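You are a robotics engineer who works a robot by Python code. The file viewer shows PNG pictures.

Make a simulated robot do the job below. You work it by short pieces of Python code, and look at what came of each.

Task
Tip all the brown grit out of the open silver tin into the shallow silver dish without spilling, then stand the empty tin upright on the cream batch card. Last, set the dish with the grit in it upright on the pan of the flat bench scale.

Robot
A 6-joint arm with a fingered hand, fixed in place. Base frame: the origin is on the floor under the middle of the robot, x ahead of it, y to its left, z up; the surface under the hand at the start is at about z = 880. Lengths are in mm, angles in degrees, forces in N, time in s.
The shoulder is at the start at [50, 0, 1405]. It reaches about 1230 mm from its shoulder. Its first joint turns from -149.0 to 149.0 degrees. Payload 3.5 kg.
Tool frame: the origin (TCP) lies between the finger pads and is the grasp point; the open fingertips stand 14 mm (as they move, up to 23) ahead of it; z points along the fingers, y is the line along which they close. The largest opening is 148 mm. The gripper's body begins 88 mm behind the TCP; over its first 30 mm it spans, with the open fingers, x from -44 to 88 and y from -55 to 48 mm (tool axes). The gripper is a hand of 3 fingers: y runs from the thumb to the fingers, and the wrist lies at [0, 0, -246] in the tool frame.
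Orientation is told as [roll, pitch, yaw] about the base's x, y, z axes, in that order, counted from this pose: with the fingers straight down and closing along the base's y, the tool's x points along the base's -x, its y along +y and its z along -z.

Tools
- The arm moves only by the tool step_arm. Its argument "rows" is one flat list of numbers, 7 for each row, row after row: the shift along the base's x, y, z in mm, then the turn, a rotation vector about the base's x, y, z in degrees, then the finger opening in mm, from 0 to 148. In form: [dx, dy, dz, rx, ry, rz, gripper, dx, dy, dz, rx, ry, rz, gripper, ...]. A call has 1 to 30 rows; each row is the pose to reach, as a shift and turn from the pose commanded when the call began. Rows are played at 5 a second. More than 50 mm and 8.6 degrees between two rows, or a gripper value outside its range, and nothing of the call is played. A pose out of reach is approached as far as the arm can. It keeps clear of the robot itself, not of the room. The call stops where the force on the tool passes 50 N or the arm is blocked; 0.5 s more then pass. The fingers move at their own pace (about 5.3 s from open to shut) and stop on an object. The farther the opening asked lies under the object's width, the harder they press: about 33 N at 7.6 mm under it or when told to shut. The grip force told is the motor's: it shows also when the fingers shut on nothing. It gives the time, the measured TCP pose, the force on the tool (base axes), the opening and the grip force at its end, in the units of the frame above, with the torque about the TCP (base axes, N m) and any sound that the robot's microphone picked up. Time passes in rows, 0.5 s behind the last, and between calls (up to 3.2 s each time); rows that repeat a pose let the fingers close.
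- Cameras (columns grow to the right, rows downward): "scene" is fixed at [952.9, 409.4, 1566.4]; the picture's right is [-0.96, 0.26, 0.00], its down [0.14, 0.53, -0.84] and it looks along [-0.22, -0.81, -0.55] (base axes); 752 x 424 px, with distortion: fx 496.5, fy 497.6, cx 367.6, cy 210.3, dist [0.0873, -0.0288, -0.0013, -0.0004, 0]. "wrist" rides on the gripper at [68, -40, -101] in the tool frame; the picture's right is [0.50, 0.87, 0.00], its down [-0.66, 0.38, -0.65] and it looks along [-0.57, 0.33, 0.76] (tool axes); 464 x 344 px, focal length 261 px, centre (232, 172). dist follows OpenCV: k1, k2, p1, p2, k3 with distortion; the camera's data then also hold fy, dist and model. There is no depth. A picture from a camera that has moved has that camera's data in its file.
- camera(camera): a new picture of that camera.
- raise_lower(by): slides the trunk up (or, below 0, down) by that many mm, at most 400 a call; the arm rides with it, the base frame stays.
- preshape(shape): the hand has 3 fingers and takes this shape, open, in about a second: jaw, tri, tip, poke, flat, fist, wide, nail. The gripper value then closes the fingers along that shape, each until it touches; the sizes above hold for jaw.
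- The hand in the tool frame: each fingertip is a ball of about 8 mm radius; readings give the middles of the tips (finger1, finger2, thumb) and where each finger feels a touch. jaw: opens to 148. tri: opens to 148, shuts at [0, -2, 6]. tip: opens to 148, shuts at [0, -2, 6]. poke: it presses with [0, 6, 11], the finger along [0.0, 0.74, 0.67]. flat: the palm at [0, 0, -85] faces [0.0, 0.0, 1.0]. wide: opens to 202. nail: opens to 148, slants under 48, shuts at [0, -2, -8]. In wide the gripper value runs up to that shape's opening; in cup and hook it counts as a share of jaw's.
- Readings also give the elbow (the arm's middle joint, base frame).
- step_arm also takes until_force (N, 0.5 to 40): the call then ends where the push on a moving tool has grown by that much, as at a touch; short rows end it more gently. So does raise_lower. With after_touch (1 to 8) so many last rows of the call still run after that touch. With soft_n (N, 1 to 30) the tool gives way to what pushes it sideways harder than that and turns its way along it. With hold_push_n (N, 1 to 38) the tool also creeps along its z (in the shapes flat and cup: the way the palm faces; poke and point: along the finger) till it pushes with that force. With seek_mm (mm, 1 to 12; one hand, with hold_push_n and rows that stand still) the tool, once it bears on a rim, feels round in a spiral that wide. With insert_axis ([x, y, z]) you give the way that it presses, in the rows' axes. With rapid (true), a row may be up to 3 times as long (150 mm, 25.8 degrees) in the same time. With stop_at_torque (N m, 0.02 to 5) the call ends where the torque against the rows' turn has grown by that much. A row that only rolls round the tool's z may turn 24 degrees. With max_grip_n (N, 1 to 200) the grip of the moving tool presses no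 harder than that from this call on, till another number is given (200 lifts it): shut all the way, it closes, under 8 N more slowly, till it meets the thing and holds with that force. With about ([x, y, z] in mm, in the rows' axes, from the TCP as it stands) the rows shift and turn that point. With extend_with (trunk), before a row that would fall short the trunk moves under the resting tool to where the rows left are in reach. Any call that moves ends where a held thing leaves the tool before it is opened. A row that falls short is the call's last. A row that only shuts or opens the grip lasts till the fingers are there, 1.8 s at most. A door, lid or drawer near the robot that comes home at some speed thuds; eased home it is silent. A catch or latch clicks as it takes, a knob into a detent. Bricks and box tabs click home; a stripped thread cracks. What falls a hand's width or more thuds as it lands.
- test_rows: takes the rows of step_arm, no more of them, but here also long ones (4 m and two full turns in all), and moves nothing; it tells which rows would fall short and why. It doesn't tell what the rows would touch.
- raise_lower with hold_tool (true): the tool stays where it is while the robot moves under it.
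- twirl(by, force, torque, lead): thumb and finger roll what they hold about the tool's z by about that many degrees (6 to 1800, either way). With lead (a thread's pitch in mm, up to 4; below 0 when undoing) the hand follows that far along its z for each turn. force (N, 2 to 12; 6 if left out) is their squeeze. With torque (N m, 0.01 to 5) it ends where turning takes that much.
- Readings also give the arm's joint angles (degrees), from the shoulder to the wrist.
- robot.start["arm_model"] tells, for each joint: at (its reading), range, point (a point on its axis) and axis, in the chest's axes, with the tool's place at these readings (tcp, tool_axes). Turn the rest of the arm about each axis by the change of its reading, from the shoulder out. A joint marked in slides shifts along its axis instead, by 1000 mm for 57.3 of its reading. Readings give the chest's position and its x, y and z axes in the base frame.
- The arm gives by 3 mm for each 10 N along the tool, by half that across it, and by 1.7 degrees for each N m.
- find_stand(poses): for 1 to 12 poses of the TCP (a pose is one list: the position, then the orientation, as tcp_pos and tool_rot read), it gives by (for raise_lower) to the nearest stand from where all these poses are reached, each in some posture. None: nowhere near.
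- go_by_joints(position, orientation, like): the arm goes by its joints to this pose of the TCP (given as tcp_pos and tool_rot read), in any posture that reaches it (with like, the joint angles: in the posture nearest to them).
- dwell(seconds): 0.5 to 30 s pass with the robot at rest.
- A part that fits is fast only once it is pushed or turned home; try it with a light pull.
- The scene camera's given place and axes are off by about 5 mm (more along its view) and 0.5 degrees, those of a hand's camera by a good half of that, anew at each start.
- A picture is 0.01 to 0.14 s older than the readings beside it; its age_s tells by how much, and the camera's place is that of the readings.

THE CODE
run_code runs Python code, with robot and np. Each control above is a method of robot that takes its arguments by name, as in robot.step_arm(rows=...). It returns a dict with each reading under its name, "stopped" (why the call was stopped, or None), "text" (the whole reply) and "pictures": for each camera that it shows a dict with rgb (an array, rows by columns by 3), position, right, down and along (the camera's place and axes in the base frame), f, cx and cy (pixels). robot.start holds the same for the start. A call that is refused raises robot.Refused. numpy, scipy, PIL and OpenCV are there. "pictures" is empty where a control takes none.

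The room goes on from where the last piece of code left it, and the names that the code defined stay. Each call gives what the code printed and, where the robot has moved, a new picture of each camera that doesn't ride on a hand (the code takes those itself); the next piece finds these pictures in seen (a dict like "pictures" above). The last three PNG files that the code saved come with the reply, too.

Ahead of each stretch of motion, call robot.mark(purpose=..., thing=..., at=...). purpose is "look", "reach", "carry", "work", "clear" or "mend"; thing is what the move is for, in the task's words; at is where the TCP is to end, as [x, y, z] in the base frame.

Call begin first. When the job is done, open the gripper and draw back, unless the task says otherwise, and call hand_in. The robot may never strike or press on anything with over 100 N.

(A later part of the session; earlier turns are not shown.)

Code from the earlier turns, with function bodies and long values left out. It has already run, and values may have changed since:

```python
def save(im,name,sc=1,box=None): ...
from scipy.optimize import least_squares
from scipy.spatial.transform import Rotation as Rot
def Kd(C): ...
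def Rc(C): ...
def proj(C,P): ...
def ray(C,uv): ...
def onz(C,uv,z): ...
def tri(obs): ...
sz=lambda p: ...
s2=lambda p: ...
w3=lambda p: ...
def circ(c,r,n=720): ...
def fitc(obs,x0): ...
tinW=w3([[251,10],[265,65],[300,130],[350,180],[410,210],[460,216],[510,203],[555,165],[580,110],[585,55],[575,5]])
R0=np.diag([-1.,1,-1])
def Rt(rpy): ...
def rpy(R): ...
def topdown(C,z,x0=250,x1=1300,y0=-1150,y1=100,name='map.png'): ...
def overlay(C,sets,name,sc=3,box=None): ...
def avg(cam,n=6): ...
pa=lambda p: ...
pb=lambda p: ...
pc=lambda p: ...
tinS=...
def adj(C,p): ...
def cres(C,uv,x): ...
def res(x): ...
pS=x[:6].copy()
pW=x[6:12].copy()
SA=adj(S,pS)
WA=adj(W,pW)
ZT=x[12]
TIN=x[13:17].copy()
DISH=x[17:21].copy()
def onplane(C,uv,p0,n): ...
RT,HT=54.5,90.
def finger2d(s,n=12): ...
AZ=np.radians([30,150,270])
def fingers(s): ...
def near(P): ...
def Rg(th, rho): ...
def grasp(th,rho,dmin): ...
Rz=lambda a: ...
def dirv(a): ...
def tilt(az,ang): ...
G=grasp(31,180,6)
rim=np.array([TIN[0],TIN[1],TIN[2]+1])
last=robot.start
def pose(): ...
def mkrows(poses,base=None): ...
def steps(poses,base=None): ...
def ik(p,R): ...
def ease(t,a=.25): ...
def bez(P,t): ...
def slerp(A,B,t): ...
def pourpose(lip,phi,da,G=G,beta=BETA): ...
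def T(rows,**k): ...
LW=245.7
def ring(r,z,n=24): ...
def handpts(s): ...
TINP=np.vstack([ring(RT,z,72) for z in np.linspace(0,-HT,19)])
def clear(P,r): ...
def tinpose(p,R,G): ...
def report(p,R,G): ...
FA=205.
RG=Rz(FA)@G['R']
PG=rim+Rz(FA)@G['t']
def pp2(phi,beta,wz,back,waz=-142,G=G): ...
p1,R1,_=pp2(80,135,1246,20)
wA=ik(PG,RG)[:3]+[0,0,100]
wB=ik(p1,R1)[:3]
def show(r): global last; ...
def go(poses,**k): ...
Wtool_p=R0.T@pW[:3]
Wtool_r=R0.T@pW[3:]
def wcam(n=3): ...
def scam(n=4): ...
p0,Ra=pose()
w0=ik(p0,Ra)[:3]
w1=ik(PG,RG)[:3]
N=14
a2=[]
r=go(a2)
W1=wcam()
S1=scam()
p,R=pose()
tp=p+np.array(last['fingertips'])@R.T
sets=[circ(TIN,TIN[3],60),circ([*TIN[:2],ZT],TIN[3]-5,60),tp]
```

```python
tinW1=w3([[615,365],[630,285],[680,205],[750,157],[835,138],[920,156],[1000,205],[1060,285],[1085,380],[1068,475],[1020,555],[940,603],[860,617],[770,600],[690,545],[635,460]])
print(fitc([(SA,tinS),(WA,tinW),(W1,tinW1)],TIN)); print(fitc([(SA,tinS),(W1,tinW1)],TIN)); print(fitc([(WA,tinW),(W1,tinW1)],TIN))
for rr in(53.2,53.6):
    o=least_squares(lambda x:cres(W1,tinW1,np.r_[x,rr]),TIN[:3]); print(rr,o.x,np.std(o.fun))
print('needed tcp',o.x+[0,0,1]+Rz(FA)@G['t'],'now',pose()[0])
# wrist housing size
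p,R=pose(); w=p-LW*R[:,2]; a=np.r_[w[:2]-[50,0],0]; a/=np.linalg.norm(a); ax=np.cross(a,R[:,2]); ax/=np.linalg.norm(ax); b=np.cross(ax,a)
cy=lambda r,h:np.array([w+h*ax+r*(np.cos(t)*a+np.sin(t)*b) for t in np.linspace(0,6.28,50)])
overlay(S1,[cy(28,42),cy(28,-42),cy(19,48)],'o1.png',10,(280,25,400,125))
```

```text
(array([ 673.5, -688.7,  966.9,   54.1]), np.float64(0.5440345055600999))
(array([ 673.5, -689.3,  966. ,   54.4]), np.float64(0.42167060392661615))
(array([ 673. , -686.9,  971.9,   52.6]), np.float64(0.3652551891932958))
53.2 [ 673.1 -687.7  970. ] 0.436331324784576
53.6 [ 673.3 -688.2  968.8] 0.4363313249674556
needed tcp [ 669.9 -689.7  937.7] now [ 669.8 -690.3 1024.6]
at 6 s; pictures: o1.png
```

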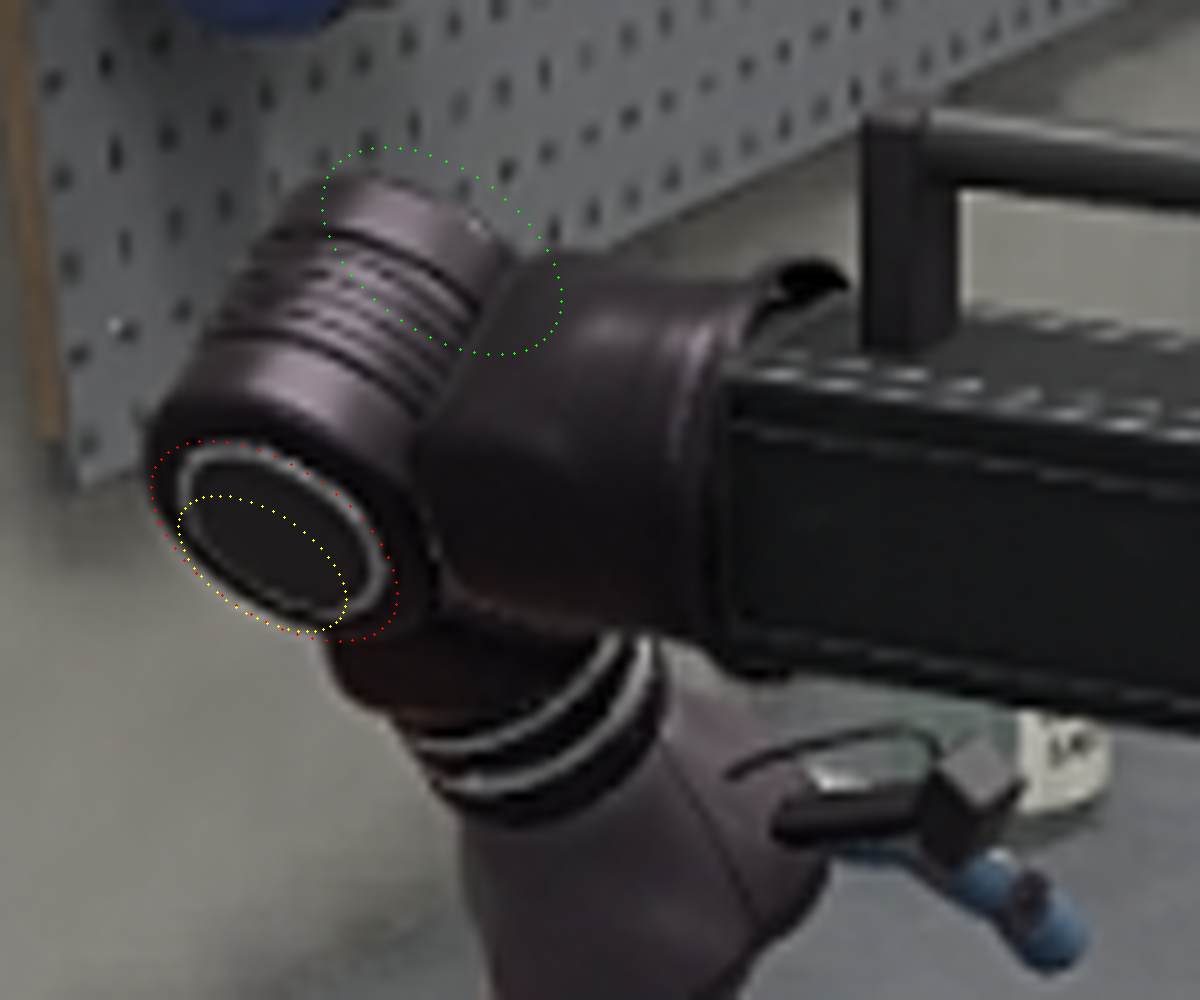

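```python
TIN=np.array([673.3,-688.3,968.3,53.7])
show(robot.raise_lower(by=-87.5))
if last['stopped'] is None:
    show(robot.step_arm(rows=[0,0,0,0,0,0,110]*2,max_grip_n=16))
W2=wcam(); S2=scam()
p,R=pose(); tp=p+np.array(last['fingertips'])@R.T; print(tp-TIN[:3],np.hypot(*(tp[:,:2]-TIN[:2]).T))
sets=[circ(TIN,TIN[3],90),circ([*TIN[:2],ZT],TIN[3]-5,60),tp]
overlay(W2,sets,'o2.png',3); overlay(S2,sets,'o1.png',8,(280,70,430,220))
```

```text
time: 7.3
tcp_pos: [668.6, -689.6, 938.2]
tool_rot: [-30.8, 0.0, -65.2]
wrist_force: [0.1, -0.3, -0.6]
moment: [-0.03, 0.02, 0.0]
opening: 148.0
grip_force: 0.1
shape: jaw
fingertips: [[71.3, 41.3, 6.5], [-71.1, 41.4, 5.4], [0.1, -81.7, 5.8]]
joint angles: [40.9, 0.0, 15.3, 15.1, -28.5, -102.1, -68.8]
elbow: [708.0, -573.4, 1148.0]
trunk travel left (down, up): [-664.0, 306.0]
chest position: [-0.0, -0.1, 1148.2]
chest axes: [[1.0, 0.0, 0.0001], [0.0, 1.0, 0.0], [-0.0001, 0.0, 1.0]]
stopped: None
time: 9.1
tcp_pos: [668.8, -689.6, 937.9]
tool_rot: [-30.7, -0.1, -65.2]
wrist_force: [-0.5, -0.2, 1.0]
mean force: [0.08, -0.04, -0.08]
moment: [0.04, -0.07, -0.01]
opening: 112.6
grip_force: 12.2
shape: jaw
fingertips: [[53.4, 29.8, 7.2], [-55.2, 31.2, 6.4], [0.3, -64.5, 7.0]]
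touch: [[48.9, 27.8, 6.5], [-50.7, 28.0, 8.4], [-0.9, -59.9, -1.6]]
joint angles: [40.9, 0.0, 15.3, 15.1, -28.4, -102.1, -68.8]
elbow: [708.7, -571.0, 1150.3]
joints allow a turn about the tool's z of: [240.0, -100.0]
trunk travel left (down, up): [-664.0, 306.0]
chest position: [-0.0, -0.1, 1148.2]
chest axes: [[1.0, 0.0, 0.0001], [0.0, 1.0, 0.0], [-0.0001, 0.0, 1.0]]
stopped: None
[[ -7.   56.3 -51.9]
 [ 40.1 -41.6 -51.7]
 [-58.2 -25.7  -3.5]] [56.8 57.7 63.7]
at 9 s; pictures: scene, o2.png, o1.png
```

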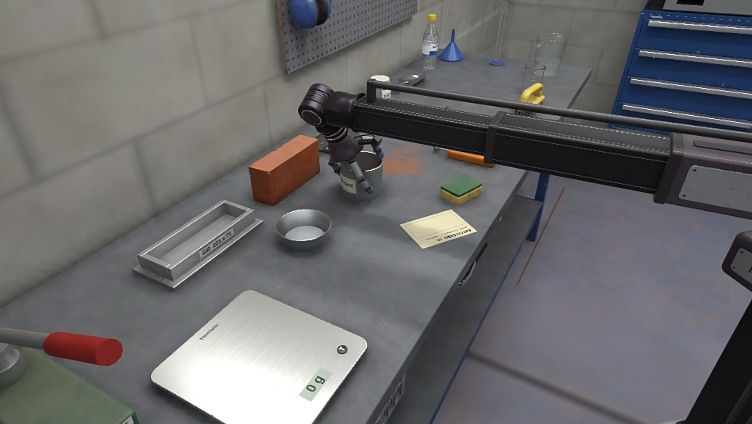

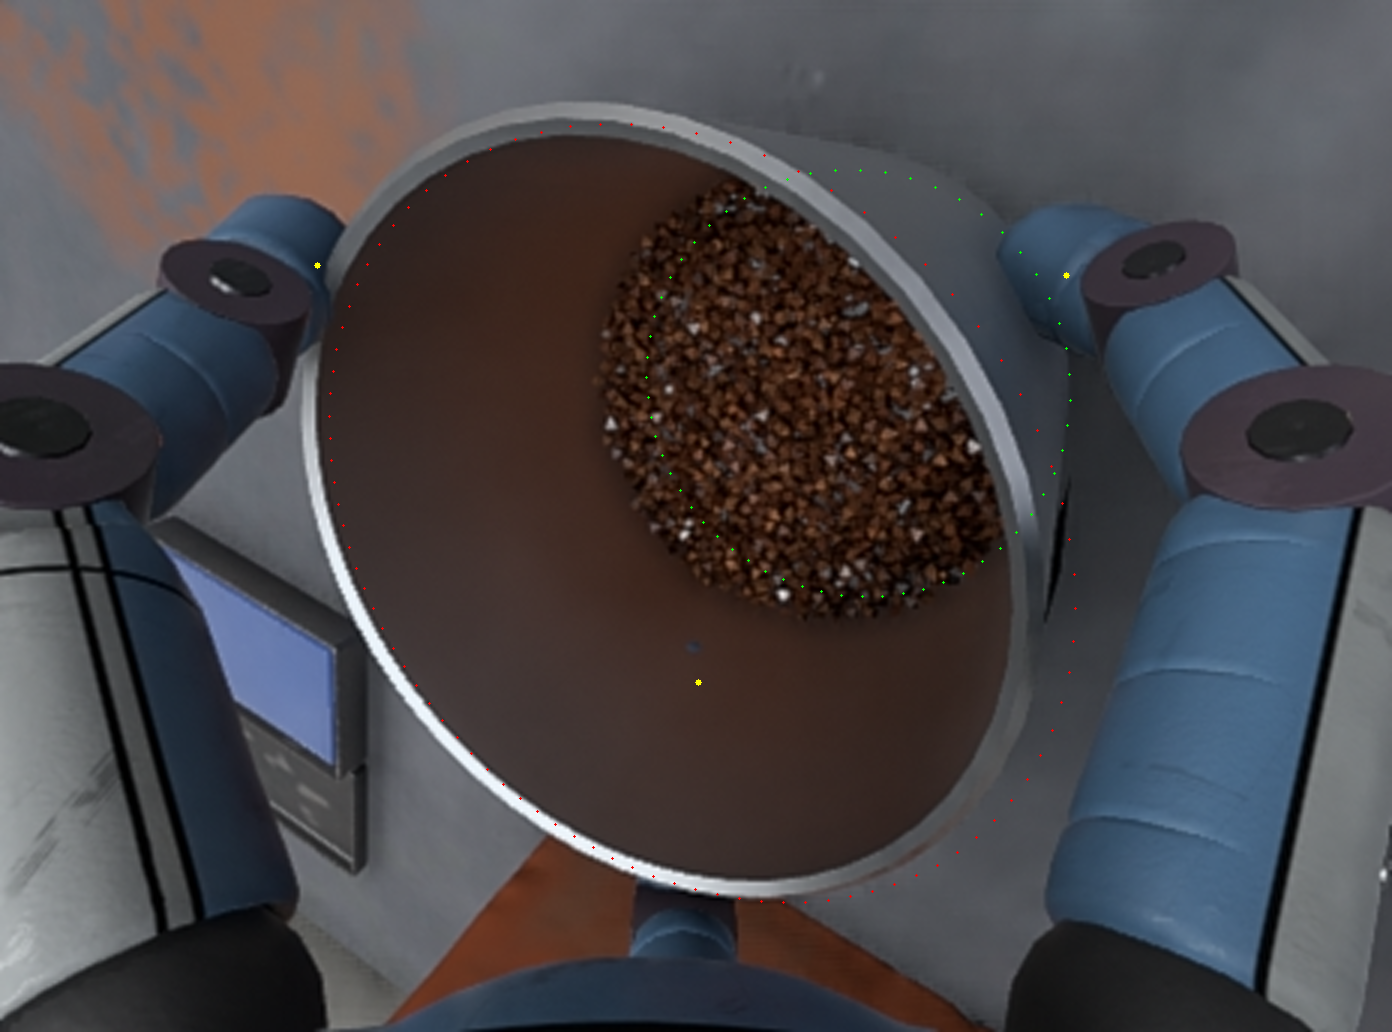

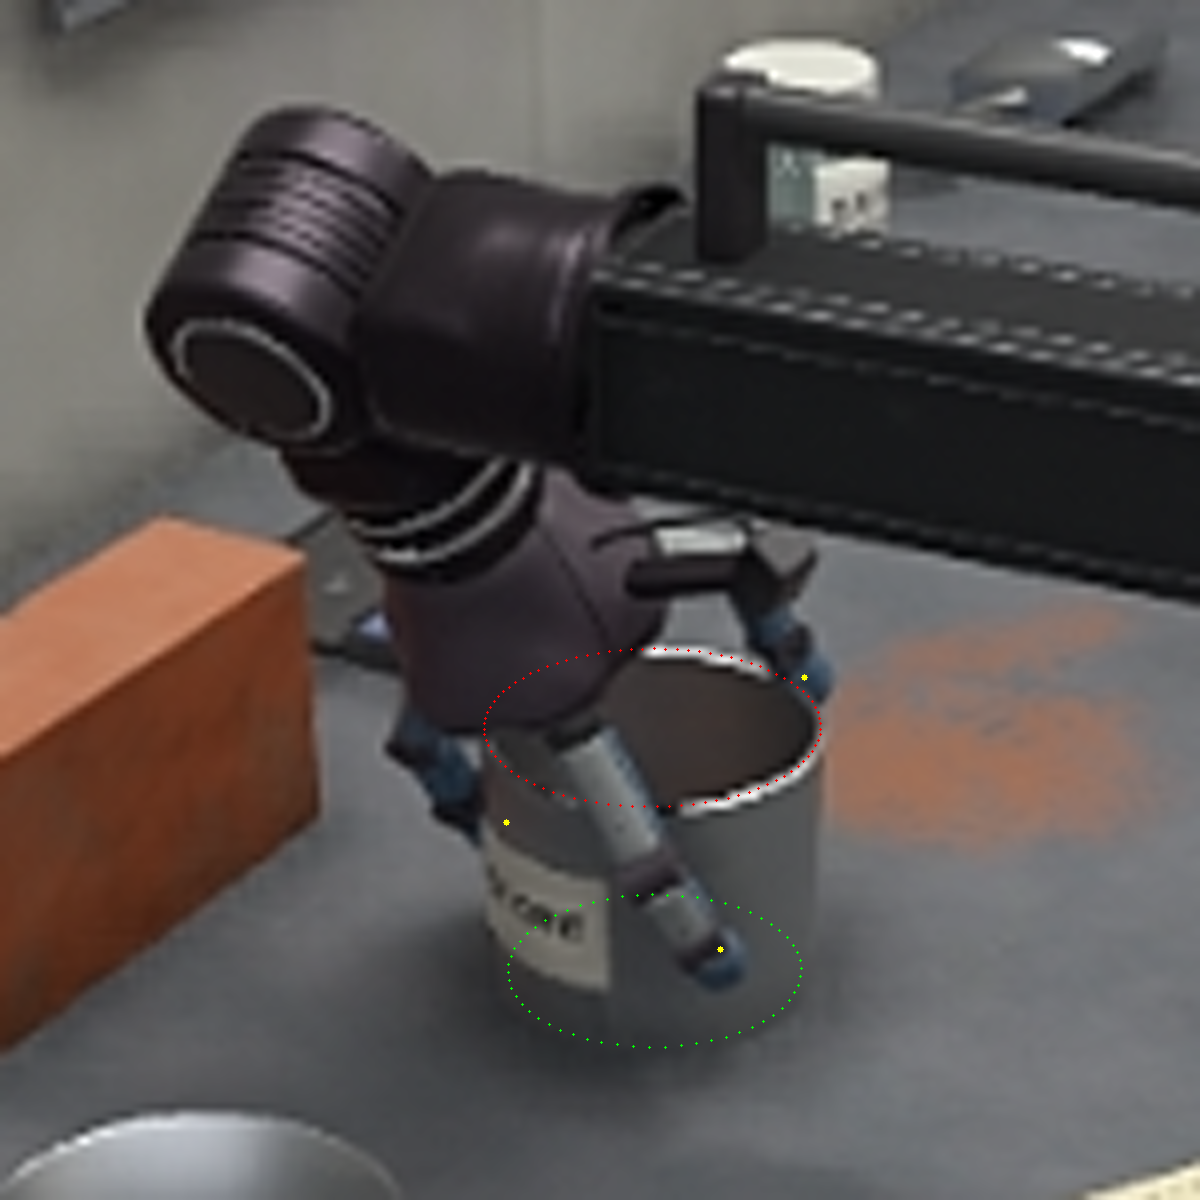

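```python
grasp_read=last
robot.mark(purpose='carry',thing='open silver tin',at=[880,-500,1000])
show(robot.raise_lower(by=85))
W3=wcam(); S3=scam()
save(np.hstack([W2['rgb'],W3['rgb']]),'o2.png',1.6)
save((W2['rgb']+W3['rgb'])/2,'o3.png',3)
```

```text
time: 10.8
tcp_pos: [670.7, -689.1, 1022.9]
tool_rot: [-30.7, 0.0, -65.2]
wrist_force: [0.2, 1.0, -2.5]
moment: [-0.01, -0.01, -0.02]
opening: 113.1
grip_force: 13.7
shape: jaw
fingertips: [[53.4, 29.8, 7.2], [-53.1, 31.2, 6.2], [0.3, -64.5, 7.0]]
touch: [[49.1, 28.5, 8.7], [-49.8, 28.8, 7.8], [-1.4, -60.6, -1.1]]
joint angles: [40.9, 0.0, 15.3, 15.1, -28.5, -102.1, -68.8]
elbow: [708.1, -571.0, 1235.6]
trunk travel left (down, up): [-749.0, 221.0]
chest position: [-0.4, -0.6, 1235.1]
chest axes: [[1.0, 0.0, -0.0001], [0.0, 1.0, 0.0002], [0.0001, -0.0002, 1.0]]
stopped: None
at 11 s; pictures: scene, o2.png, o3.png
```

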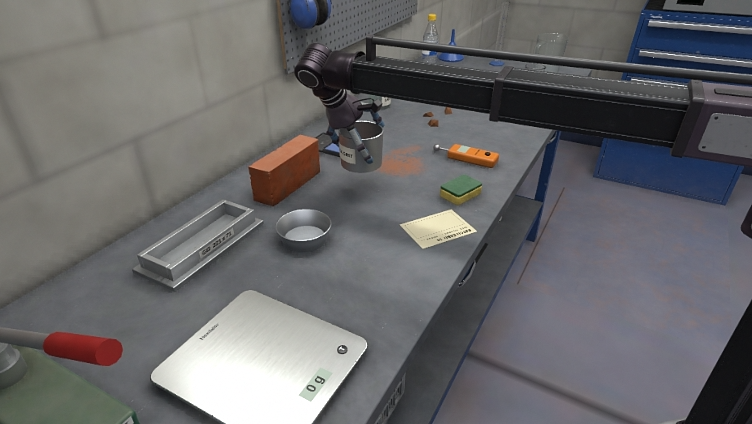

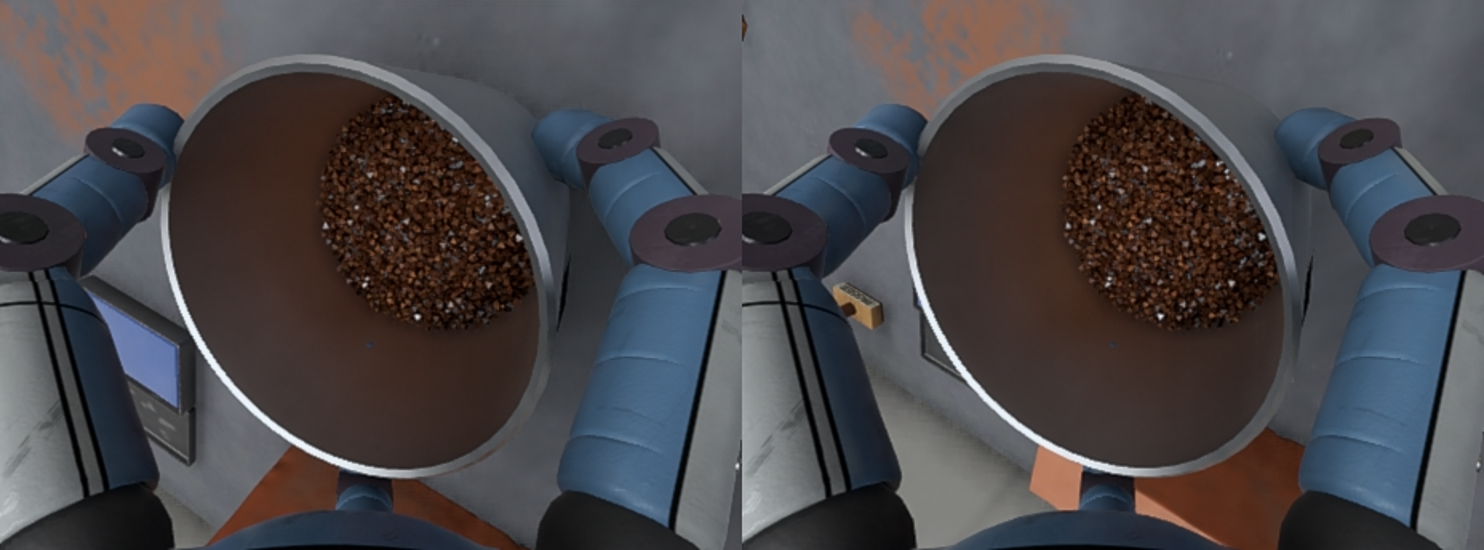

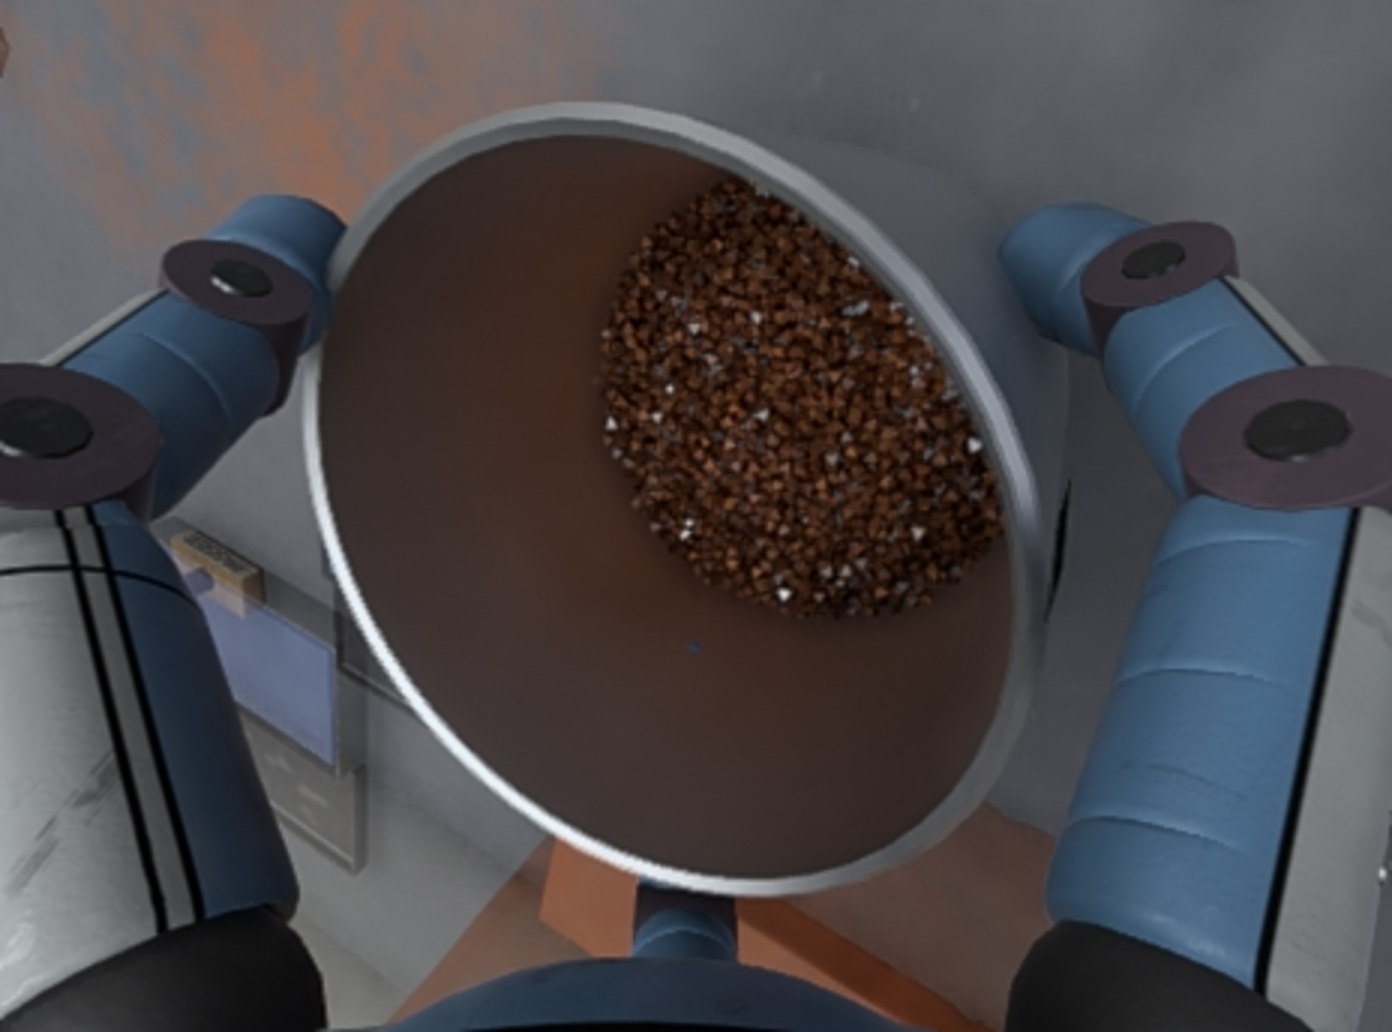

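```python
rimW=w3([[311,420],[322,310],[370,210],[450,143],[520,117],[590,109],[680,122],[780,168],[870,245],[950,345],[1005,450],[1030,560],[1025,670],[985,770],[910,845],[830,882],[760,889],[660,876],[560,835],[460,760],[380,650],[330,535]])
p,R=np.array(grasp_read['tcp_pos']),Rt(grasp_read['tool_rot'])
o=least_squares(lambda x:cres(W2,rimW,np.r_[x,53.5]),TIN[:3]); print(o.x,np.std(o.fun))
o2=least_squares(lambda x:cres(W2,rimW,np.r_[x[:2],969.5,x[2]]),[*TIN[:2],53]); print(o2.x,np.std(o2.fun))
# free tilt
def cres3(C,uv,c,n,rr):
    P=onplane(C,uv,c,n); d=np.linalg.norm(P-c,axis=1); Q=c+(P-c)*(rr/d)[:,None]
    return np.sign(d-rr)*np.linalg.norm(proj(C,Q)-uv,axis=1)
o3=least_squares(lambda x:cres3(W2,rimW,x[:3],np.r_[x[3:],1],53.),np.r_[o.x,0,0]); print(o3.x[:3],np.degrees(o3.x[3:]),np.std(o3.fun))
c=np.r_[o2.x[:2],969.5]
gritW=w3([[735,180],[660,228],[615,300],[600,380],[615,460],[660,530],[730,590],[810,615],[890,612],[960,578]])
for rr in(49,50,51,52):
    g=least_squares(lambda x:cres(W2,gritW,np.r_[c[:2],x,rr]),[890]); print(rr,g.x,np.std(g.fun))
tc=p+np.array(grasp_read['touch'])@R.T; print('touch radius',np.hypot(*(tc[:,:2]-c[:2]).T),tc[:,2])
e=R@np.array([.866,.5,0]); n=R@np.array([.5,-.866,0])
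P=onplane(W2,w3([[1299,430],[1153,260]]),p+n*9,n)-p; print('f1',np.c_[P@e,P@R[:,2]])
G=dict(G); G['R']=Rz(FA).T@R; G['t']=Rz(FA).T@(p-c); print(G['t'])
```

```text
[ 670.2 -691.   969.1] 0.9961717728015801
[ 670.1 -690.6   53.2] 0.9961717726117266
[ 669.7 -690.4  969.8] [-0.9 -0.3] 0.7047356554198744
49 [892.1] 0.8509709597564665
50 [890.2] 1.3426714688791852
51 [888.4] 1.8681625665157726
52 [886.5] 2.390498571355262
touch radius [54.1 52.8 51.5] [918.  916.5 969.9]
f1 [[ 64.8 -45.1]
 [ 66.8 -11. ]]
[  0.8  -1.5 -31.6]
at 11 s; pictures: none, as the robot has not moved
```

```python
def handpts(s=None):
    K=np.array([[37,-88],[64.8,-45.1],[66.8,-11],[63,7.]])
    F2=np.vstack([a+(b-a)*np.linspace(0,1,12)[:,None] for a,b in zip(K[:-1],K[1:])])
    F=np.vstack([np.c_[F2[:,0]*np.cos(a),F2[:,0]*np.sin(a),F2[:,1]] for a in AZ])
    B=np.vstack([ring(46,-88),ring(48,-100),ring(32,-145),ring(38,-180)])
    P=np.vstack([F,B,[[68,-40,-105],[60,-35,-130],[0,0,-246]]]); r=np.r_[np.full(len(F),10),np.zeros(len(B)),22,5,48]
    return P,r
WZ=980
tab=np.array([(70,145),(80,125),(90,104),(95,94),(100,84),(105,75),(110,66),(115,56),(120,46),(125,38),(130,32)],float)
for phi,beta in tab:
    p,R,da=pp2(phi,beta,WZ,14,G=G); print('%.0f'%da,end=' '); report(p,R,G)
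def fk(q): # wrist xyz, j4, j5, j6
    w=q[:3]; a=np.degrees(np.arctan2(w[1],w[0]-50))
    R=Rz(a)@(Rot.from_euler('x',q[3],degrees=True)*Rot.from_euler('y',-(q[4]+90),degrees=True)).as_matrix()@Rz(-134.7-q[5]+44.7)@R0
    return w+LW*R[:,2],R
qof=lambda p,R:ik(p,R)[[0,1,2,5,6,7]]
qa=qof(*pose()); qb=qof(*pp2(70,145,qa[2],14,G=G)[:2]); print(qa,qb)
tr=[fk(qa+(qb-qa)*ease(i/28,.2))+(107,) for i in range(1,29)]
print(steps(tr).max(0))
for p,R,g in tr[1::2]: report(p,R,G)
T(mkrows(tr))
```

```text
-163 phi 70 beta 145 lip [ 865.7 -516.6  962.5] tin [ 54.1  26.4 113.5] hand [54.3 17.7 83.9] ik [ 709.2 -638.9  980.    44.1  917.9   95.8  -77.8   56.2]
-172 phi 80 beta 125 lip [ 866.1 -518.6  964.4] tin [ 71.1  38.3 108.7] hand [54.3 21.5 85.9] ik [ 702.9 -646.1  980.    44.7  918.5   98.2  -78.    34. ]
-176 phi 90 beta 104 lip [ 866.2 -519.6  954.3] tin [ 76.6  37.2 105. ] hand [54.3 19.2 91.9] ik [ 695.4 -653.1  980.    45.3  918.2   97.2  -79.3   11. ]
-176 phi 95 beta 94 lip [ 866.2 -519.6  948.6] tin [ 71.   35.5 104.7] hand [54.3 20.3 93.8] ik [ 691.8 -655.9  980.    45.6  917.7   96.4  -80.3    0. ]
-175 phi 100 beta 84 lip [ 866.2 -519.4  943.3] tin [ 65.7  34.1 105.3] hand [54.3 23.  96.1] ik [ 688.2 -658.5  980.    45.9  917.    95.6  -81.4  -10.9]
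-173 phi 105 beta 75 lip [ 866.2 -519.   941.3] tin [ 63.7  35.7 106.6] hand [54.3 30.5 90.1] ik [ 684.8 -660.7  980.    46.1  916.2   95.5  -82.4  -20.9]
-171 phi 110 beta 66 lip [ 866.1 -518.3  941.3] tin [ 63.7  39.  108.2] hand [54.3 31.7 85.8] ik [ 681.3 -662.7  980.    46.4  915.3   95.7  -83.5  -30.8]
-167 phi 115 beta 56 lip [ 865.9 -517.5  942.3] tin [ 64.6  42.8 109.7] hand [54.3 33.9 82.9] ik [ 677.6 -664.6  980.    46.6  914.1   96.   -84.5  -41.3]
-163 phi 120 beta 46 lip [ 865.7 -516.6  946.7] tin [ 69.1  47.7 110.8] hand [54.3 31.1 81.7] ik [ 673.9 -666.4  980.    46.9  912.9   97.1  -85.3  -51.5]
-160 phi 125 beta 38 lip [ 865.4 -515.7  957.2] tin [ 79.6  56.1 111.3] hand [54.3 35.3 83.5] ik [ 670.6 -667.9  980.    47.1  911.7   99.5  -85.9  -59.7]
-157 phi 130 beta 32 lip [ 865.1 -515.1  972.2] tin [ 94.6  68.8 111.9] hand [54.3 44.5 89.3] ik [ 668.4 -668.8  980.    47.2  910.9  102.8  -86.4  -66. ]
[ 784.6 -636.5 1234.2  -28.4 -102.1  -68.8] [ 709.2 -638.9 1234.2   95.8  -77.8   56.2]
[23.3  8.5]
phi 2 beta -11 lip [ 622.5 -698.  1048.5] tin [ 80.9 130.6 101.1] hand [109.4 152.5  83.5] ik [ 783.4 -636.5 1234.2   41.   971.1  -26.4 -101.7  -66.8]
phi 8 beta -8 lip [ 634.  -682.2 1031.9] tin [ 65.1 105.5  97.2] hand [100.5 126.4  80.9] ik [ 779.8 -636.6 1234.2   41.1  968.4  -20.5 -100.6  -60.8]
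phi 17 beta -0 lip [ 656.7 -656.9 1010. ] tin [46.3 66.4 91.2] hand [93.5 86.2 79.2] ik [ 773.8 -636.8 1234.2   41.3  964.1  -10.7  -98.6  -50.9]
phi 26 beta 10 lip [ 685.8 -626.8  994.4] tin [36.1 34.4 85.1] hand [88.6 61.1 80. ] ik [ 767.1 -637.  1234.2   41.6  959.2    0.4  -96.5  -39.8]
phi 35 beta 22 lip [ 717.1 -596.5  989.3] tin [37.6 16.  79.7] hand [89.1 76.1 83.3] ik [ 760.3 -637.2 1234.2   41.9  954.3   11.5  -94.3  -28.6]
phi 41 beta 35 lip [ 748.5 -567.8  995. ] tin [49.9 10.4 77.9] hand [95.4 68.1 88.5] ik [ 753.6 -637.5 1234.2   42.2  949.4   22.6  -92.1  -17.5]
phi 47 beta 49 lip [ 778.5 -542.5 1011.1] tin [72.  41.3 88.1] hand [108.1  69.2  96.1] ik [ 746.9 -637.7 1234.2   42.5  944.6   33.7  -90.    -6.3]
phi 51 beta 64 lip [ 805.3 -522.1 1036.3] tin [102.4  71.6 108. ] hand [127.9  90.2 111.3] ik [ 740.1 -637.9 1234.2   42.7  939.8   44.8  -87.8    4.9]
phi 55 beta 81 lip [ 827.8 -507.9 1069.2] tin [139.8 100.8 135.4] hand [155.3 120.  136.5] ik [ 733.4 -638.1 1234.2   43.   935.    55.9  -85.6   16. ]
phi 58 beta 99 lip [ 845.2 -500.9 1107.7] tin [182.6 143.7 167. ] hand [190.6 152.5 167.1] ik [ 726.7 -638.3 1234.2   43.3  930.2   67.   -83.4   27.2]
phi 62 beta 117 lip [ 857.3 -501.4 1149.3] tin [229.2 191.8 201.1] hand [233.6 194.2 200.8] ik [ 719.9 -638.5 1234.2   43.6  925.5   78.1  -81.3   38.3]
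phi 66 beta 132 lip [ 863.5 -507.8 1186.9] tin [272.6 235.7 232.2] hand [274.5 235.2 226.4] ik [ 714.  -638.7 1234.2   43.9  921.3   87.9  -79.3   48.2]
phi 69 beta 142 lip [ 865.4 -514.1 1209.3] tin [299.3 262.5 251. ] hand [301.1 262.1 238.6] ik [ 710.4 -638.8 1234.2   44.1  918.8   93.8  -78.2   54.2]
phi 70 beta 145 lip [ 865.7 -516.6 1216.7] tin [308.3 271.3 257.2] hand [308.5 271.2 242.5] ik [ 709.2 -638.9 1234.2   44.1  917.9   95.8  -77.8   56.2]
28 every row is in reach
at 11 s; pictures: scene
```

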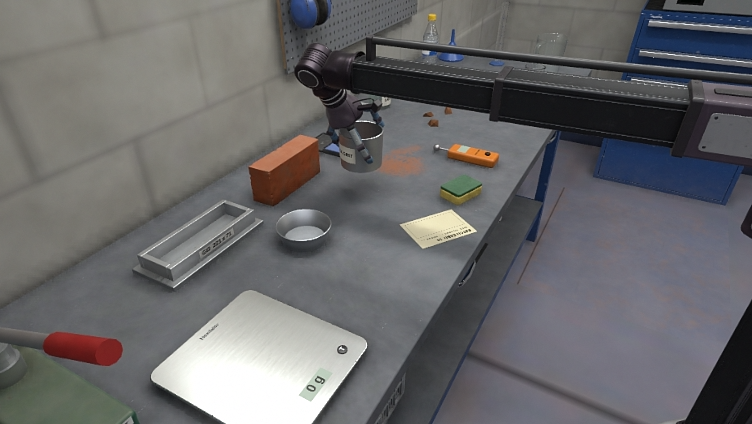

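```python
def transit(cp,N=29):
    out=[]
    for i in range(1,N+1):
        t=float(ease(i/N,.2)); q=qa+(qb-qa)*t; q[:2]=bez([qa[:2],cp,qb[:2]],t); out.append(fk(q)+(107,))
    return out
def minclear(tr):
    H,r=handpts(); m=[]
    for p,R,g in tr:
        c,Rtin=tinpose(p,R,G); m.append(np.minimum(clear(TINP@Rtin.T+c,0),clear(H@R.T+p,r)))
    return np.min(m,0)
for cp in([700,-640],[670,-650],[650,-660]): print(cp,minclear(transit(cp)),steps(transit(cp)).max(0))
tr=transit([650,-660]); assert minclear(tr).min()>28
T(mkrows(tr))
robot.mark(purpose='carry',thing='open silver tin',at=[float(v) for v in pp2(70,145,976,14,G=G)[0]])
go(tr)
W4=wcam(); S4=scam(); report(*pose(),G)
def tinsets():
    c,Rtin=tinpose(*pose(),G); return [ring(53.2,0,90)@Rtin.T+c,ring(49,-HT,60)@Rtin.T+c,circ(DISH,DISH[3],90)]
overlay(W4,tinsets(),'o2.png',3)
```

```text
[700, -640] [35.3 16.  84.5] [23.   8.2]
[670, -650] [35.3 20.5 84.7] [23.5  8.2]
[650, -660] [35.3 25.4 84.8] [23.9  8.2]
Traceback (most recent call last):
  File "code16", line 13, in <module>
    tr=transit([650,-660]); assert minclear(tr).min()>28
                                   ^^^^^^^^^^^^^^^^^^^^^
AssertionError
at 11 s; pictures: none, as the robot has not moved
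```

```python
tr=transit([650,-710]); print(minclear(tr),steps(tr).max(0)); assert minclear(tr).min()>28
T(mkrows(tr))
robot.mark(purpose='carry',thing='open silver tin',at=[float(v) for v in pp2(70,145,976,14,G=G)[0]])
go(tr)
W4=wcam(); S4=scam(); report(*pose(),G)
def tinsets():
    c,Rtin=tinpose(*pose(),G); return [ring(53.2,0,90)@Rtin.T+c,ring(49,-HT,60)@Rtin.T+c,circ(DISH,DISH[3],90)]
overlay(W4,tinsets(),'o2.png',3)
```

```text
[35.3 29.5 70.7] [24.3  8.1]
29 every row is in reach
time: 17.0
tcp_pos: [911.7, -503.6, 1256.7]
tool_rot: [-96.9, 32.6, 120.3]
wrist_force: [-0.2, -0.2, -2.4]
moment: [-0.02, 0.03, -0.01]
opening: 110.9
grip_force: 15.3
shape: jaw
fingertips: [[53.2, 30.4, 7.1], [-55.2, 32.0, 6.0], [-0.2, -62.1, 6.2]]
touch: [[49.4, 29.8, 7.9], [-51.2, 29.1, 6.7], [-1.6, -57.7, -2.9]]
joint angles: [44.2, 0.0, 13.8, 13.6, 95.9, -78.1, 56.0]
elbow: [637.0, -569.1, 1234.9]
joints allow a turn about the tool's z of: [110.0, -220.0]
trunk travel left (down, up): [-749.0, 221.0]
chest position: [0.9, 0.4, 1232.3]
chest axes: [[1.0, 0.0, -0.0002], [0.0, 1.0, 0.0002], [0.0002, -0.0002, 1.0]]
stopped: None
phi 70 beta 145 lip [ 864.8 -517.  1214.7] tin [306.6 269.6 255.7] hand [306.2 269.4 240.6] ik [ 709.1 -640.4 1231.8   44.2  919.    95.9  -78.3   56. ]
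at 17 s; pictures: scene, o2.png
```

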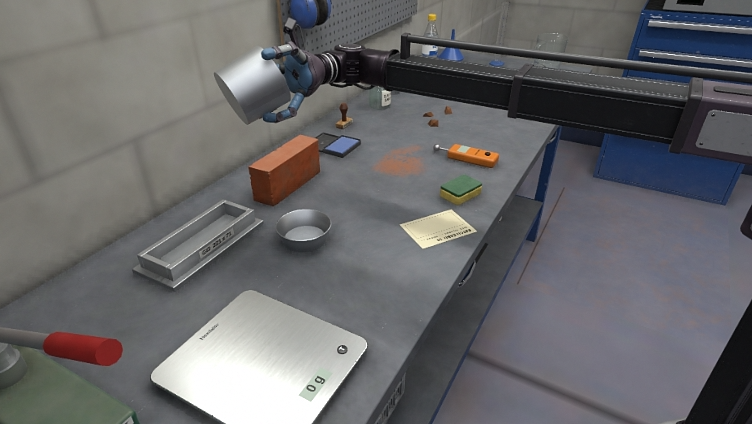

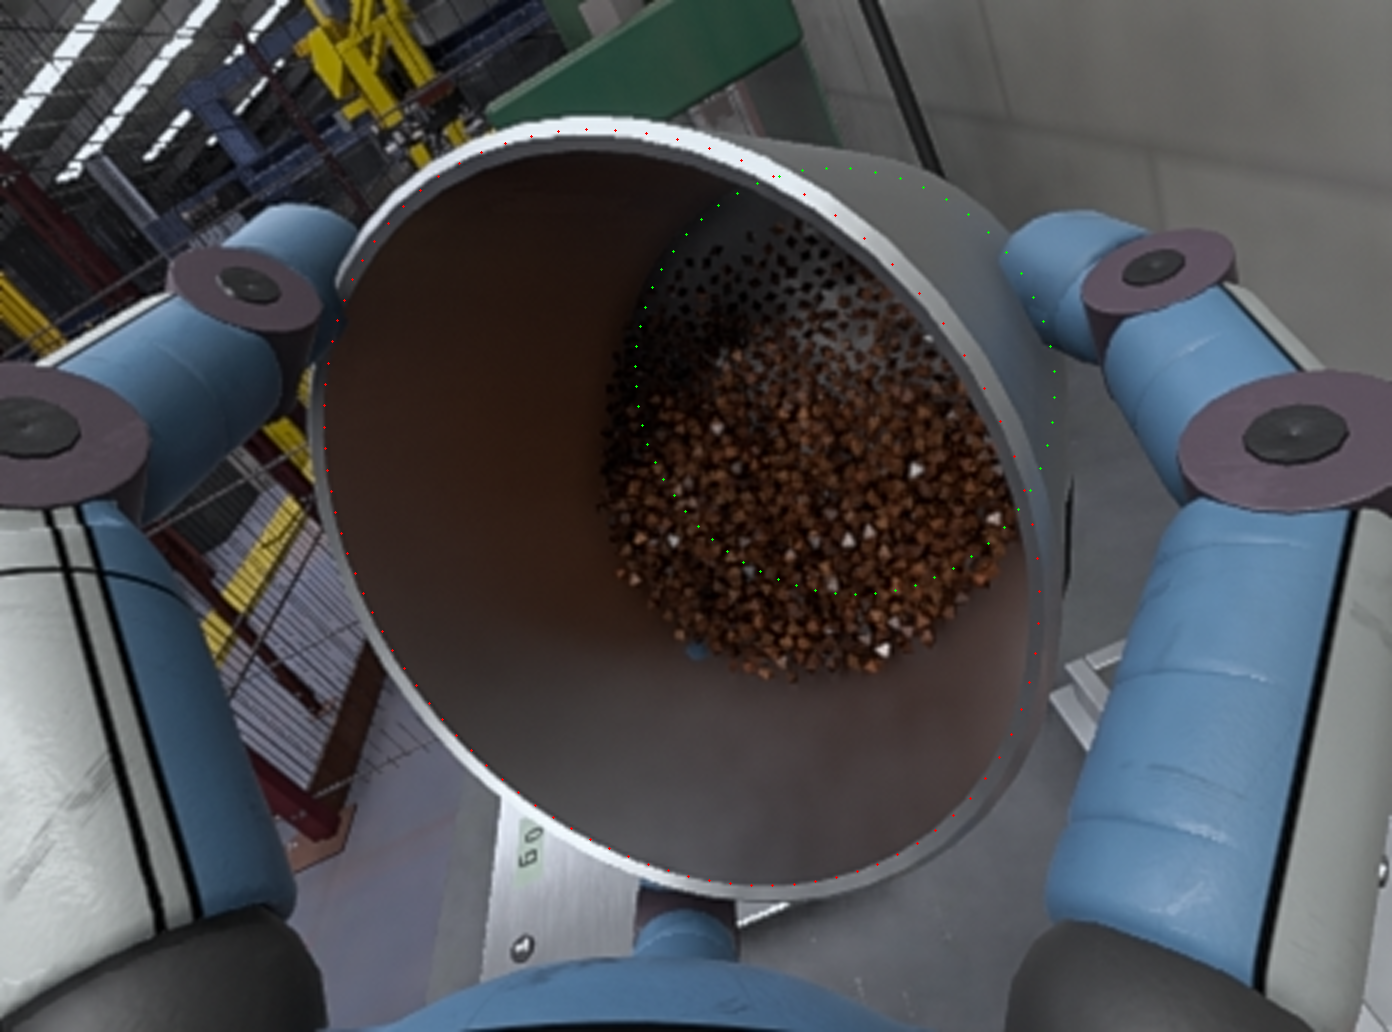

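```python
H,r=handpts(); p,R=pose()
overlay(S4,tinsets()+[H[:108]@R.T+p],'o1.png',7,(205,15,405,140))
def onwall(C,uv,rr=51):
    c,Rtin=tinpose(*pose(),G); o=Rtin.T@(C['position']-c); d=ray(C,uv)@Rtin
    a=(d[:,:2]**2).sum(1); b=d[:,:2]@o[:2]; t=(-b+np.sqrt(b*b-a*(o[:2]@o[:2]-rr*rr)))/a; P=o+d*t[:,None]
    return np.c_[np.degrees(np.arctan2(P[:,1],P[:,0])),P[:,2]]
print(onwall(W4,w3([[640,295],[610,380],[600,470],[620,570],[680,635],[760,675],[860,670],[930,640],[990,580]])))
```

```text
[[   9.5  -89.5]
 [  32.2  -81.3]
 [  54.2  -69.9]
 [  79.4  -57.7]
 [ 102.6  -54.5]
 [ 126.   -52.7]
 [ 149.9  -56.7]
 [ 167.   -60.6]
 [-177.7  -71.1]]
at 17 s; pictures: o1.png
```

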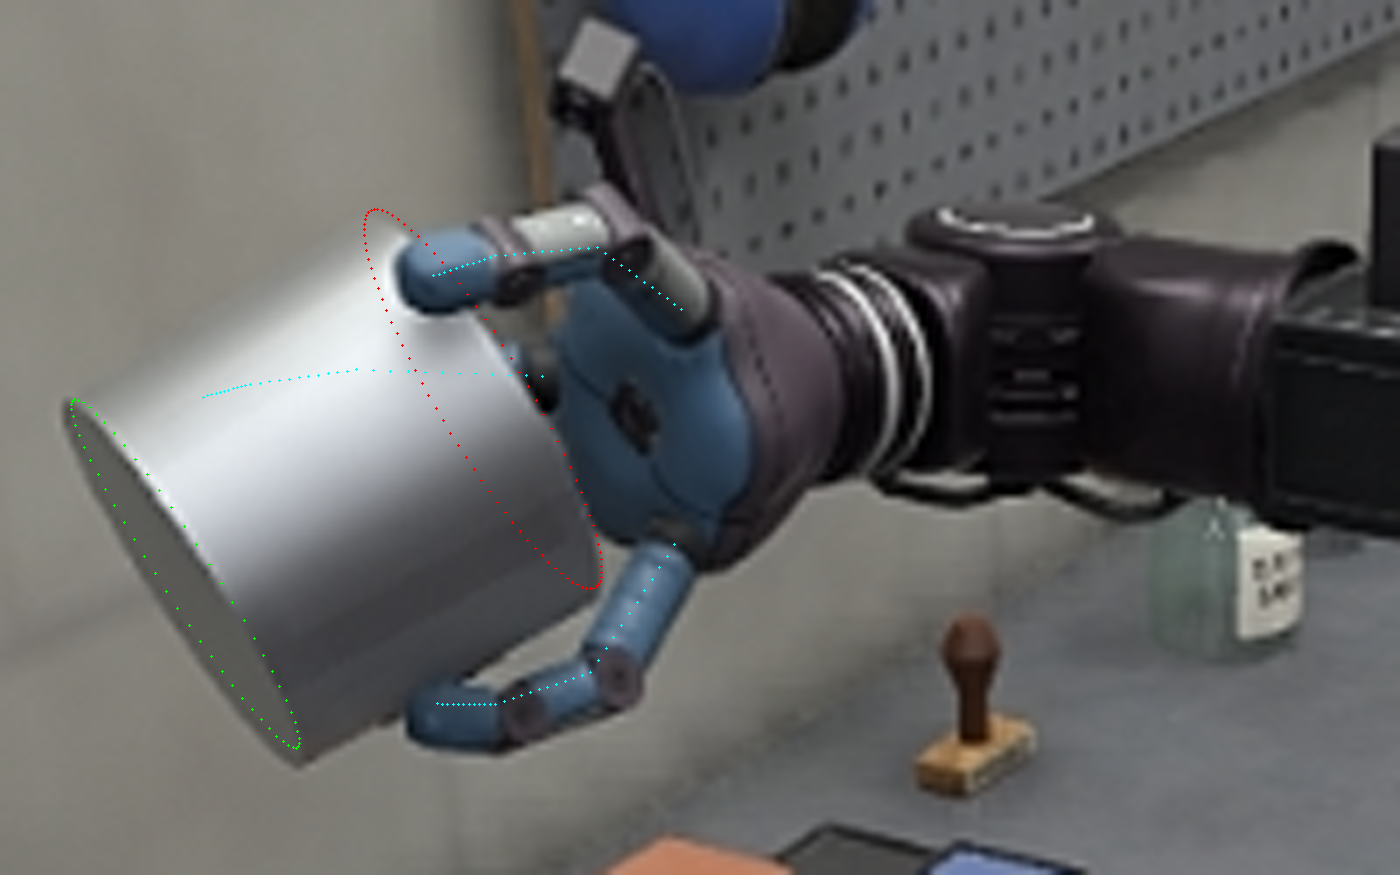

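```python
from scipy.interpolate import PchipInterpolator
tab=np.array([(70,145),(85,130),(90,122),(100,105),(110,85),(115,73),(120,61),(125,49),(130,39),(135,33),(140,30),(145,28),(150,27)],float)
bet=PchipInterpolator(tab[:,0],tab[:,1])
sph=lambda a,b:np.r_[np.sin(np.radians(a))*dirv(b)[:2],-np.cos(np.radians(a))]
gx,gy=np.meshgrid(np.arange(-51,51.1,1),np.arange(-51,51.1,1)); mk=gx**2+gy**2<51**2; gx,gy=gx[mk],gy[mk]
WZ=949
for rep in(45,35):
  n=sph(29 if rep==45 else 42,115); print('repose',rep)
  for phi in np.arange(70,145.1,.25):
    g=sph(phi,bet(phi)); ang=np.degrees(np.arccos(n@g))
    if ang>rep: ax=np.cross(n,g); n=Rot.from_rotvec(ax/np.linalg.norm(ax)*(ang-rep),degrees=True).apply(n)
    if phi%5==0 and phi>=100:
        ti=np.degrees(np.arccos(-n[2])); az=np.degrees(np.arctan2(n[1],n[0])); cap=np.clip(87-(51-gx)*np.tan(np.radians(min(ti,89.9))),0,None).sum()/1000
        p,R,da=pp2(phi,bet(phi),WZ,10,G=G); c,Rtin=tinpose(p,R,G); o=c+Rtin@(52*dirv(az))-DISH[:3]
        print(phi,'beta %.0f surf %.0f az %.0f cap %.0f'%(bet(phi),ti,az,cap),Rz(da).T@o)
for phi in range(85,146,5):
    p,R,da=pp2(phi,bet(phi),WZ,10,G=G); print('%.0f'%da,end=' '); report(p,R,G)
```

```text
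repose 45
100.0 beta 105 surf 58 az 121 cap 168 [-9.2 14.1 45.2]
105.0 beta 95 surf 65 az 117 cap 110 [-8.5 18.7 42.6]
110.0 beta 85 surf 73 az 111 cap 61 [-7.3 22.8 38.9]
115.0 beta 73 surf 82 az 104 cap 21 [-5.8 26.7 34.1]
120.0 beta 61 surf 90 az 96 cap 0 [-4.  29.9 32.4]
125.0 beta 49 surf 98 az 88 cap 0 [-1.9 32.7 35. ]
130.0 beta 39 surf 104 az 81 cap 0 [ 0.2 34.9 43.9]
135.0 beta 33 surf 108 az 77 cap 0 [ 1.9 35.9 58.8]
140.0 beta 30 surf 111 az 74 cap 0 [ 3.1 36.1 76.6]
145.0 beta 28 surf 114 az 72 cap 0 [ 4.  36.1 95. ]
repose 35
100.0 beta 105 surf 68 az 119 cap 90 [-9.3 12.9 44.9]
105.0 beta 95 surf 76 az 115 cap 47 [-8.6 17.2 42. ]
110.0 beta 85 surf 84 az 108 cap 14 [-7.7 20.7 37.9]
115.0 beta 73 surf 92 az 100 cap 0 [-6.5 23.9 32.7]
120.0 beta 61 surf 100 az 92 cap 0 [-5.1 26.5 30.5]
125.0 beta 49 surf 107 az 83 cap 0 [-3.6 28.7 32.5]
130.0 beta 39 surf 112 az 75 cap 0 [-2.1 30.5 41.2]
135.0 beta 33 surf 116 az 70 cap 0 [-0.8 31.3 56.1]
140.0 beta 30 surf 119 az 67 cap 0 [-0.1 31.3 74. ]
145.0 beta 28 surf 121 az 65 cap 0 [ 0.4 31.  92.6]
-170 phi 85 beta 130 lip [ 862.1 -518.8  957.8] tin [ 72.3  36.  109. ] hand [23.3 19.7 81.6] ik [ 700.4 -645.2  949.    44.8  916.1  104.9  -78.9   35.3]
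-173 phi 90 beta 122 lip [ 862.2 -519.3  959.3] tin [ 81.7  42.3 107.9] hand [23.3 23.5 88.5] ik [ 697.6 -647.9  949.    45.   916.   106.   -79.5   25.5]
-175 phi 95 beta 114 lip [ 862.2 -519.6  959.1] tin [ 81.4  46.3 107. ] hand [23.3 26.4 96.3] ik [ 694.4 -650.7  949.    45.3  915.8  106.5  -80.2   15.6]
-176 phi 100 beta 105 lip [ 862.2 -519.8  956.9] tin [ 79.3  48.2 106.4] hand [23.3 26.9 98.3] ik [ 690.7 -653.8  949.    45.6  915.4  106.4  -81.1    5.4]
-176 phi 105 beta 95 lip [ 862.2 -519.8  952.9] tin [ 75.3  47.9 106.2] hand [ 23.3  25.1 100.7] ik [ 686.6 -657.   949.    45.9  914.9  105.8  -82.2   -5.1]
-175 phi 110 beta 85 lip [ 862.2 -519.7  947.7] tin [ 70.   46.3 106.7] hand [23.3 23.  98.1] ik [ 682.3 -660.2  949.    46.2  914.2  104.7  -83.3  -16.2]
-172 phi 115 beta 73 lip [ 862.2 -519.3  941.3] tin [ 63.7  43.6 107.8] hand [23.3 21.6 90.5] ik [ 677.6 -663.5  949.    46.6  913.3  103.3  -84.4  -28.2]
-169 phi 120 beta 61 lip [ 862.1 -518.6  938.2] tin [ 60.6  41.3 109.3] hand [23.3 21.9 85.7] ik [ 673.3 -666.1  949.    46.9  912.2  102.5  -85.4  -39.9]
-164 phi 125 beta 49 lip [ 861.9 -517.9  939.5] tin [ 61.9  41.9 110.5] hand [23.3 19.3 83.4] ik [ 669.3 -668.3  949.    47.2  911.2  102.7  -86.1  -51.3]
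-160 phi 130 beta 39 lip [ 861.7 -517.2  947.8] tin [ 70.2  48.2 111.1] hand [23.3 21.6 83.5] ik [ 666.3 -669.8  949.    47.4  910.2  104.4  -86.7  -60.8]
-158 phi 135 beta 33 lip [ 861.5 -516.7  963. ] tin [ 85.4  60.7 111.6] hand [23.3 31.  87. ] ik [ 665.1 -670.1  949.    47.4  909.7  107.8  -87.1  -66.9]
-156 phi 140 beta 30 lip [ 861.4 -516.5  981.7] tin [104.1  77.  112.9] hand [23.3 44.2 93.7] ik [ 665.9 -669.3  949.    47.4  909.5  112.   -87.3  -70.6]
-156 phi 145 beta 28 lip [ 861.3 -516.4 1001.4] tin [123.8  94.7 116.1] hand [ 23.2  58.4 102.5] ik [ 668.1 -667.4  949.    47.2  909.7  116.5  -87.5  -73.5]
at 17 s; pictures: none, as the robot has not moved
```

```python
def pq(phi,wz,back=10,lat=-12,beta=None):
    p,R,da=pp2(phi,float(bet(phi)) if beta is None else beta,wz,back,G=G); return p+lat*dirv(da+90),R
def wz_now(): p,R=pose(); return (p-LW*R[:,2])[2]
def blend(path):
    # take out the small start offset of the measured pose along the way
    qs=np.array([qof(p,R) for p,R in path]); d=qof(*pose())-qs[0]; n=len(qs)-1
    return [fk(q+d*np.r_[1-i/n,1-i/n,1,1-i/n,1-i/n,1-i/n])+(107,) for i,q in enumerate(qs)][1:]
wz=wz_now()
robot.mark(purpose='carry',thing='open silver tin',at=[float(v) for v in pq(86,951)[0]])
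go(blend([pq(70+16*float(ease(i/6,.3)),wz) for i in range(7)]))
if last['stopped'] is None: show(robot.raise_lower(by=float(951-wz_now())))
W5=wcam(); S5=scam(); report(*pose(),G)
overlay(W5,tinsets(),'o2.png',3); overlay(S5,tinsets(),'o1.png',6,(220,120,460,270))
```

```text
time: 18.8
tcp_pos: [895.1, -500.3, 1297.3]
tool_rot: [-114.6, 50.8, 104.0]
wrist_force: [0.5, -0.4, -2.1]
moment: [0.02, 0.07, 0.01]
opening: 110.8
grip_force: 16.6
shape: jaw
fingertips: [[53.2, 30.4, 7.1], [-55.2, 32.0, 6.0], [-0.2, -62.1, 6.2]]
touch: [[48.3, 30.1, 7.2], [-50.1, 29.1, 7.1], [-1.0, -58.7, -4.0]]
joint angles: [44.3, 0.0, 13.4, 13.2, 105.6, -78.3, 33.3]
elbow: [624.1, -561.6, 1230.4]
joints allow a turn about the tool's z of: [130.0, -200.0]
trunk travel left (down, up): [-749.0, 221.0]
chest position: [0.9, 0.4, 1232.3]
chest axes: [[1.0, 0.0, -0.0002], [0.0, 1.0, 0.0002], [0.0002, -0.0002, 1.0]]
stopped: None
time: 22.5
tcp_pos: [896.1, -500.2, 1015.8]
tool_rot: [-114.2, 50.8, 104.5]
wrist_force: [0.0, 0.9, -1.8]
moment: [0.01, 0.04, 0.01]
opening: 110.8
grip_force: 15.8
shape: jaw
fingertips: [[53.2, 30.4, 7.1], [-55.2, 32.0, 6.0], [-0.2, -62.1, 6.2]]
touch: [[47.7, 29.8, 7.5], [-51.4, 29.2, 7.0], [-0.7, -59.0, -4.5]]
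joint angles: [44.3, 0.0, 13.4, 13.2, 105.3, -78.3, 33.4]
elbow: [623.8, -560.9, 952.8]
trunk travel left (down, up): [-467.0, 503.0]
chest position: [-0.1, -0.4, 951.9]
chest axes: [[1.0, 0.0, -0.0001], [0.0, 1.0, 0.0001], [0.0001, -0.0001, 1.0]]
stopped: None
phi 86 beta 129 lip [ 861.1 -505.6  962. ] tin [ 78.1  41.4 122.5] hand [26.4 22.5 96.2] ik [ 698.7 -631.9  952.1   44.2  905.6  105.3  -78.4   33.5]
at 23 s; pictures: scene, o2.png, o1.png
```

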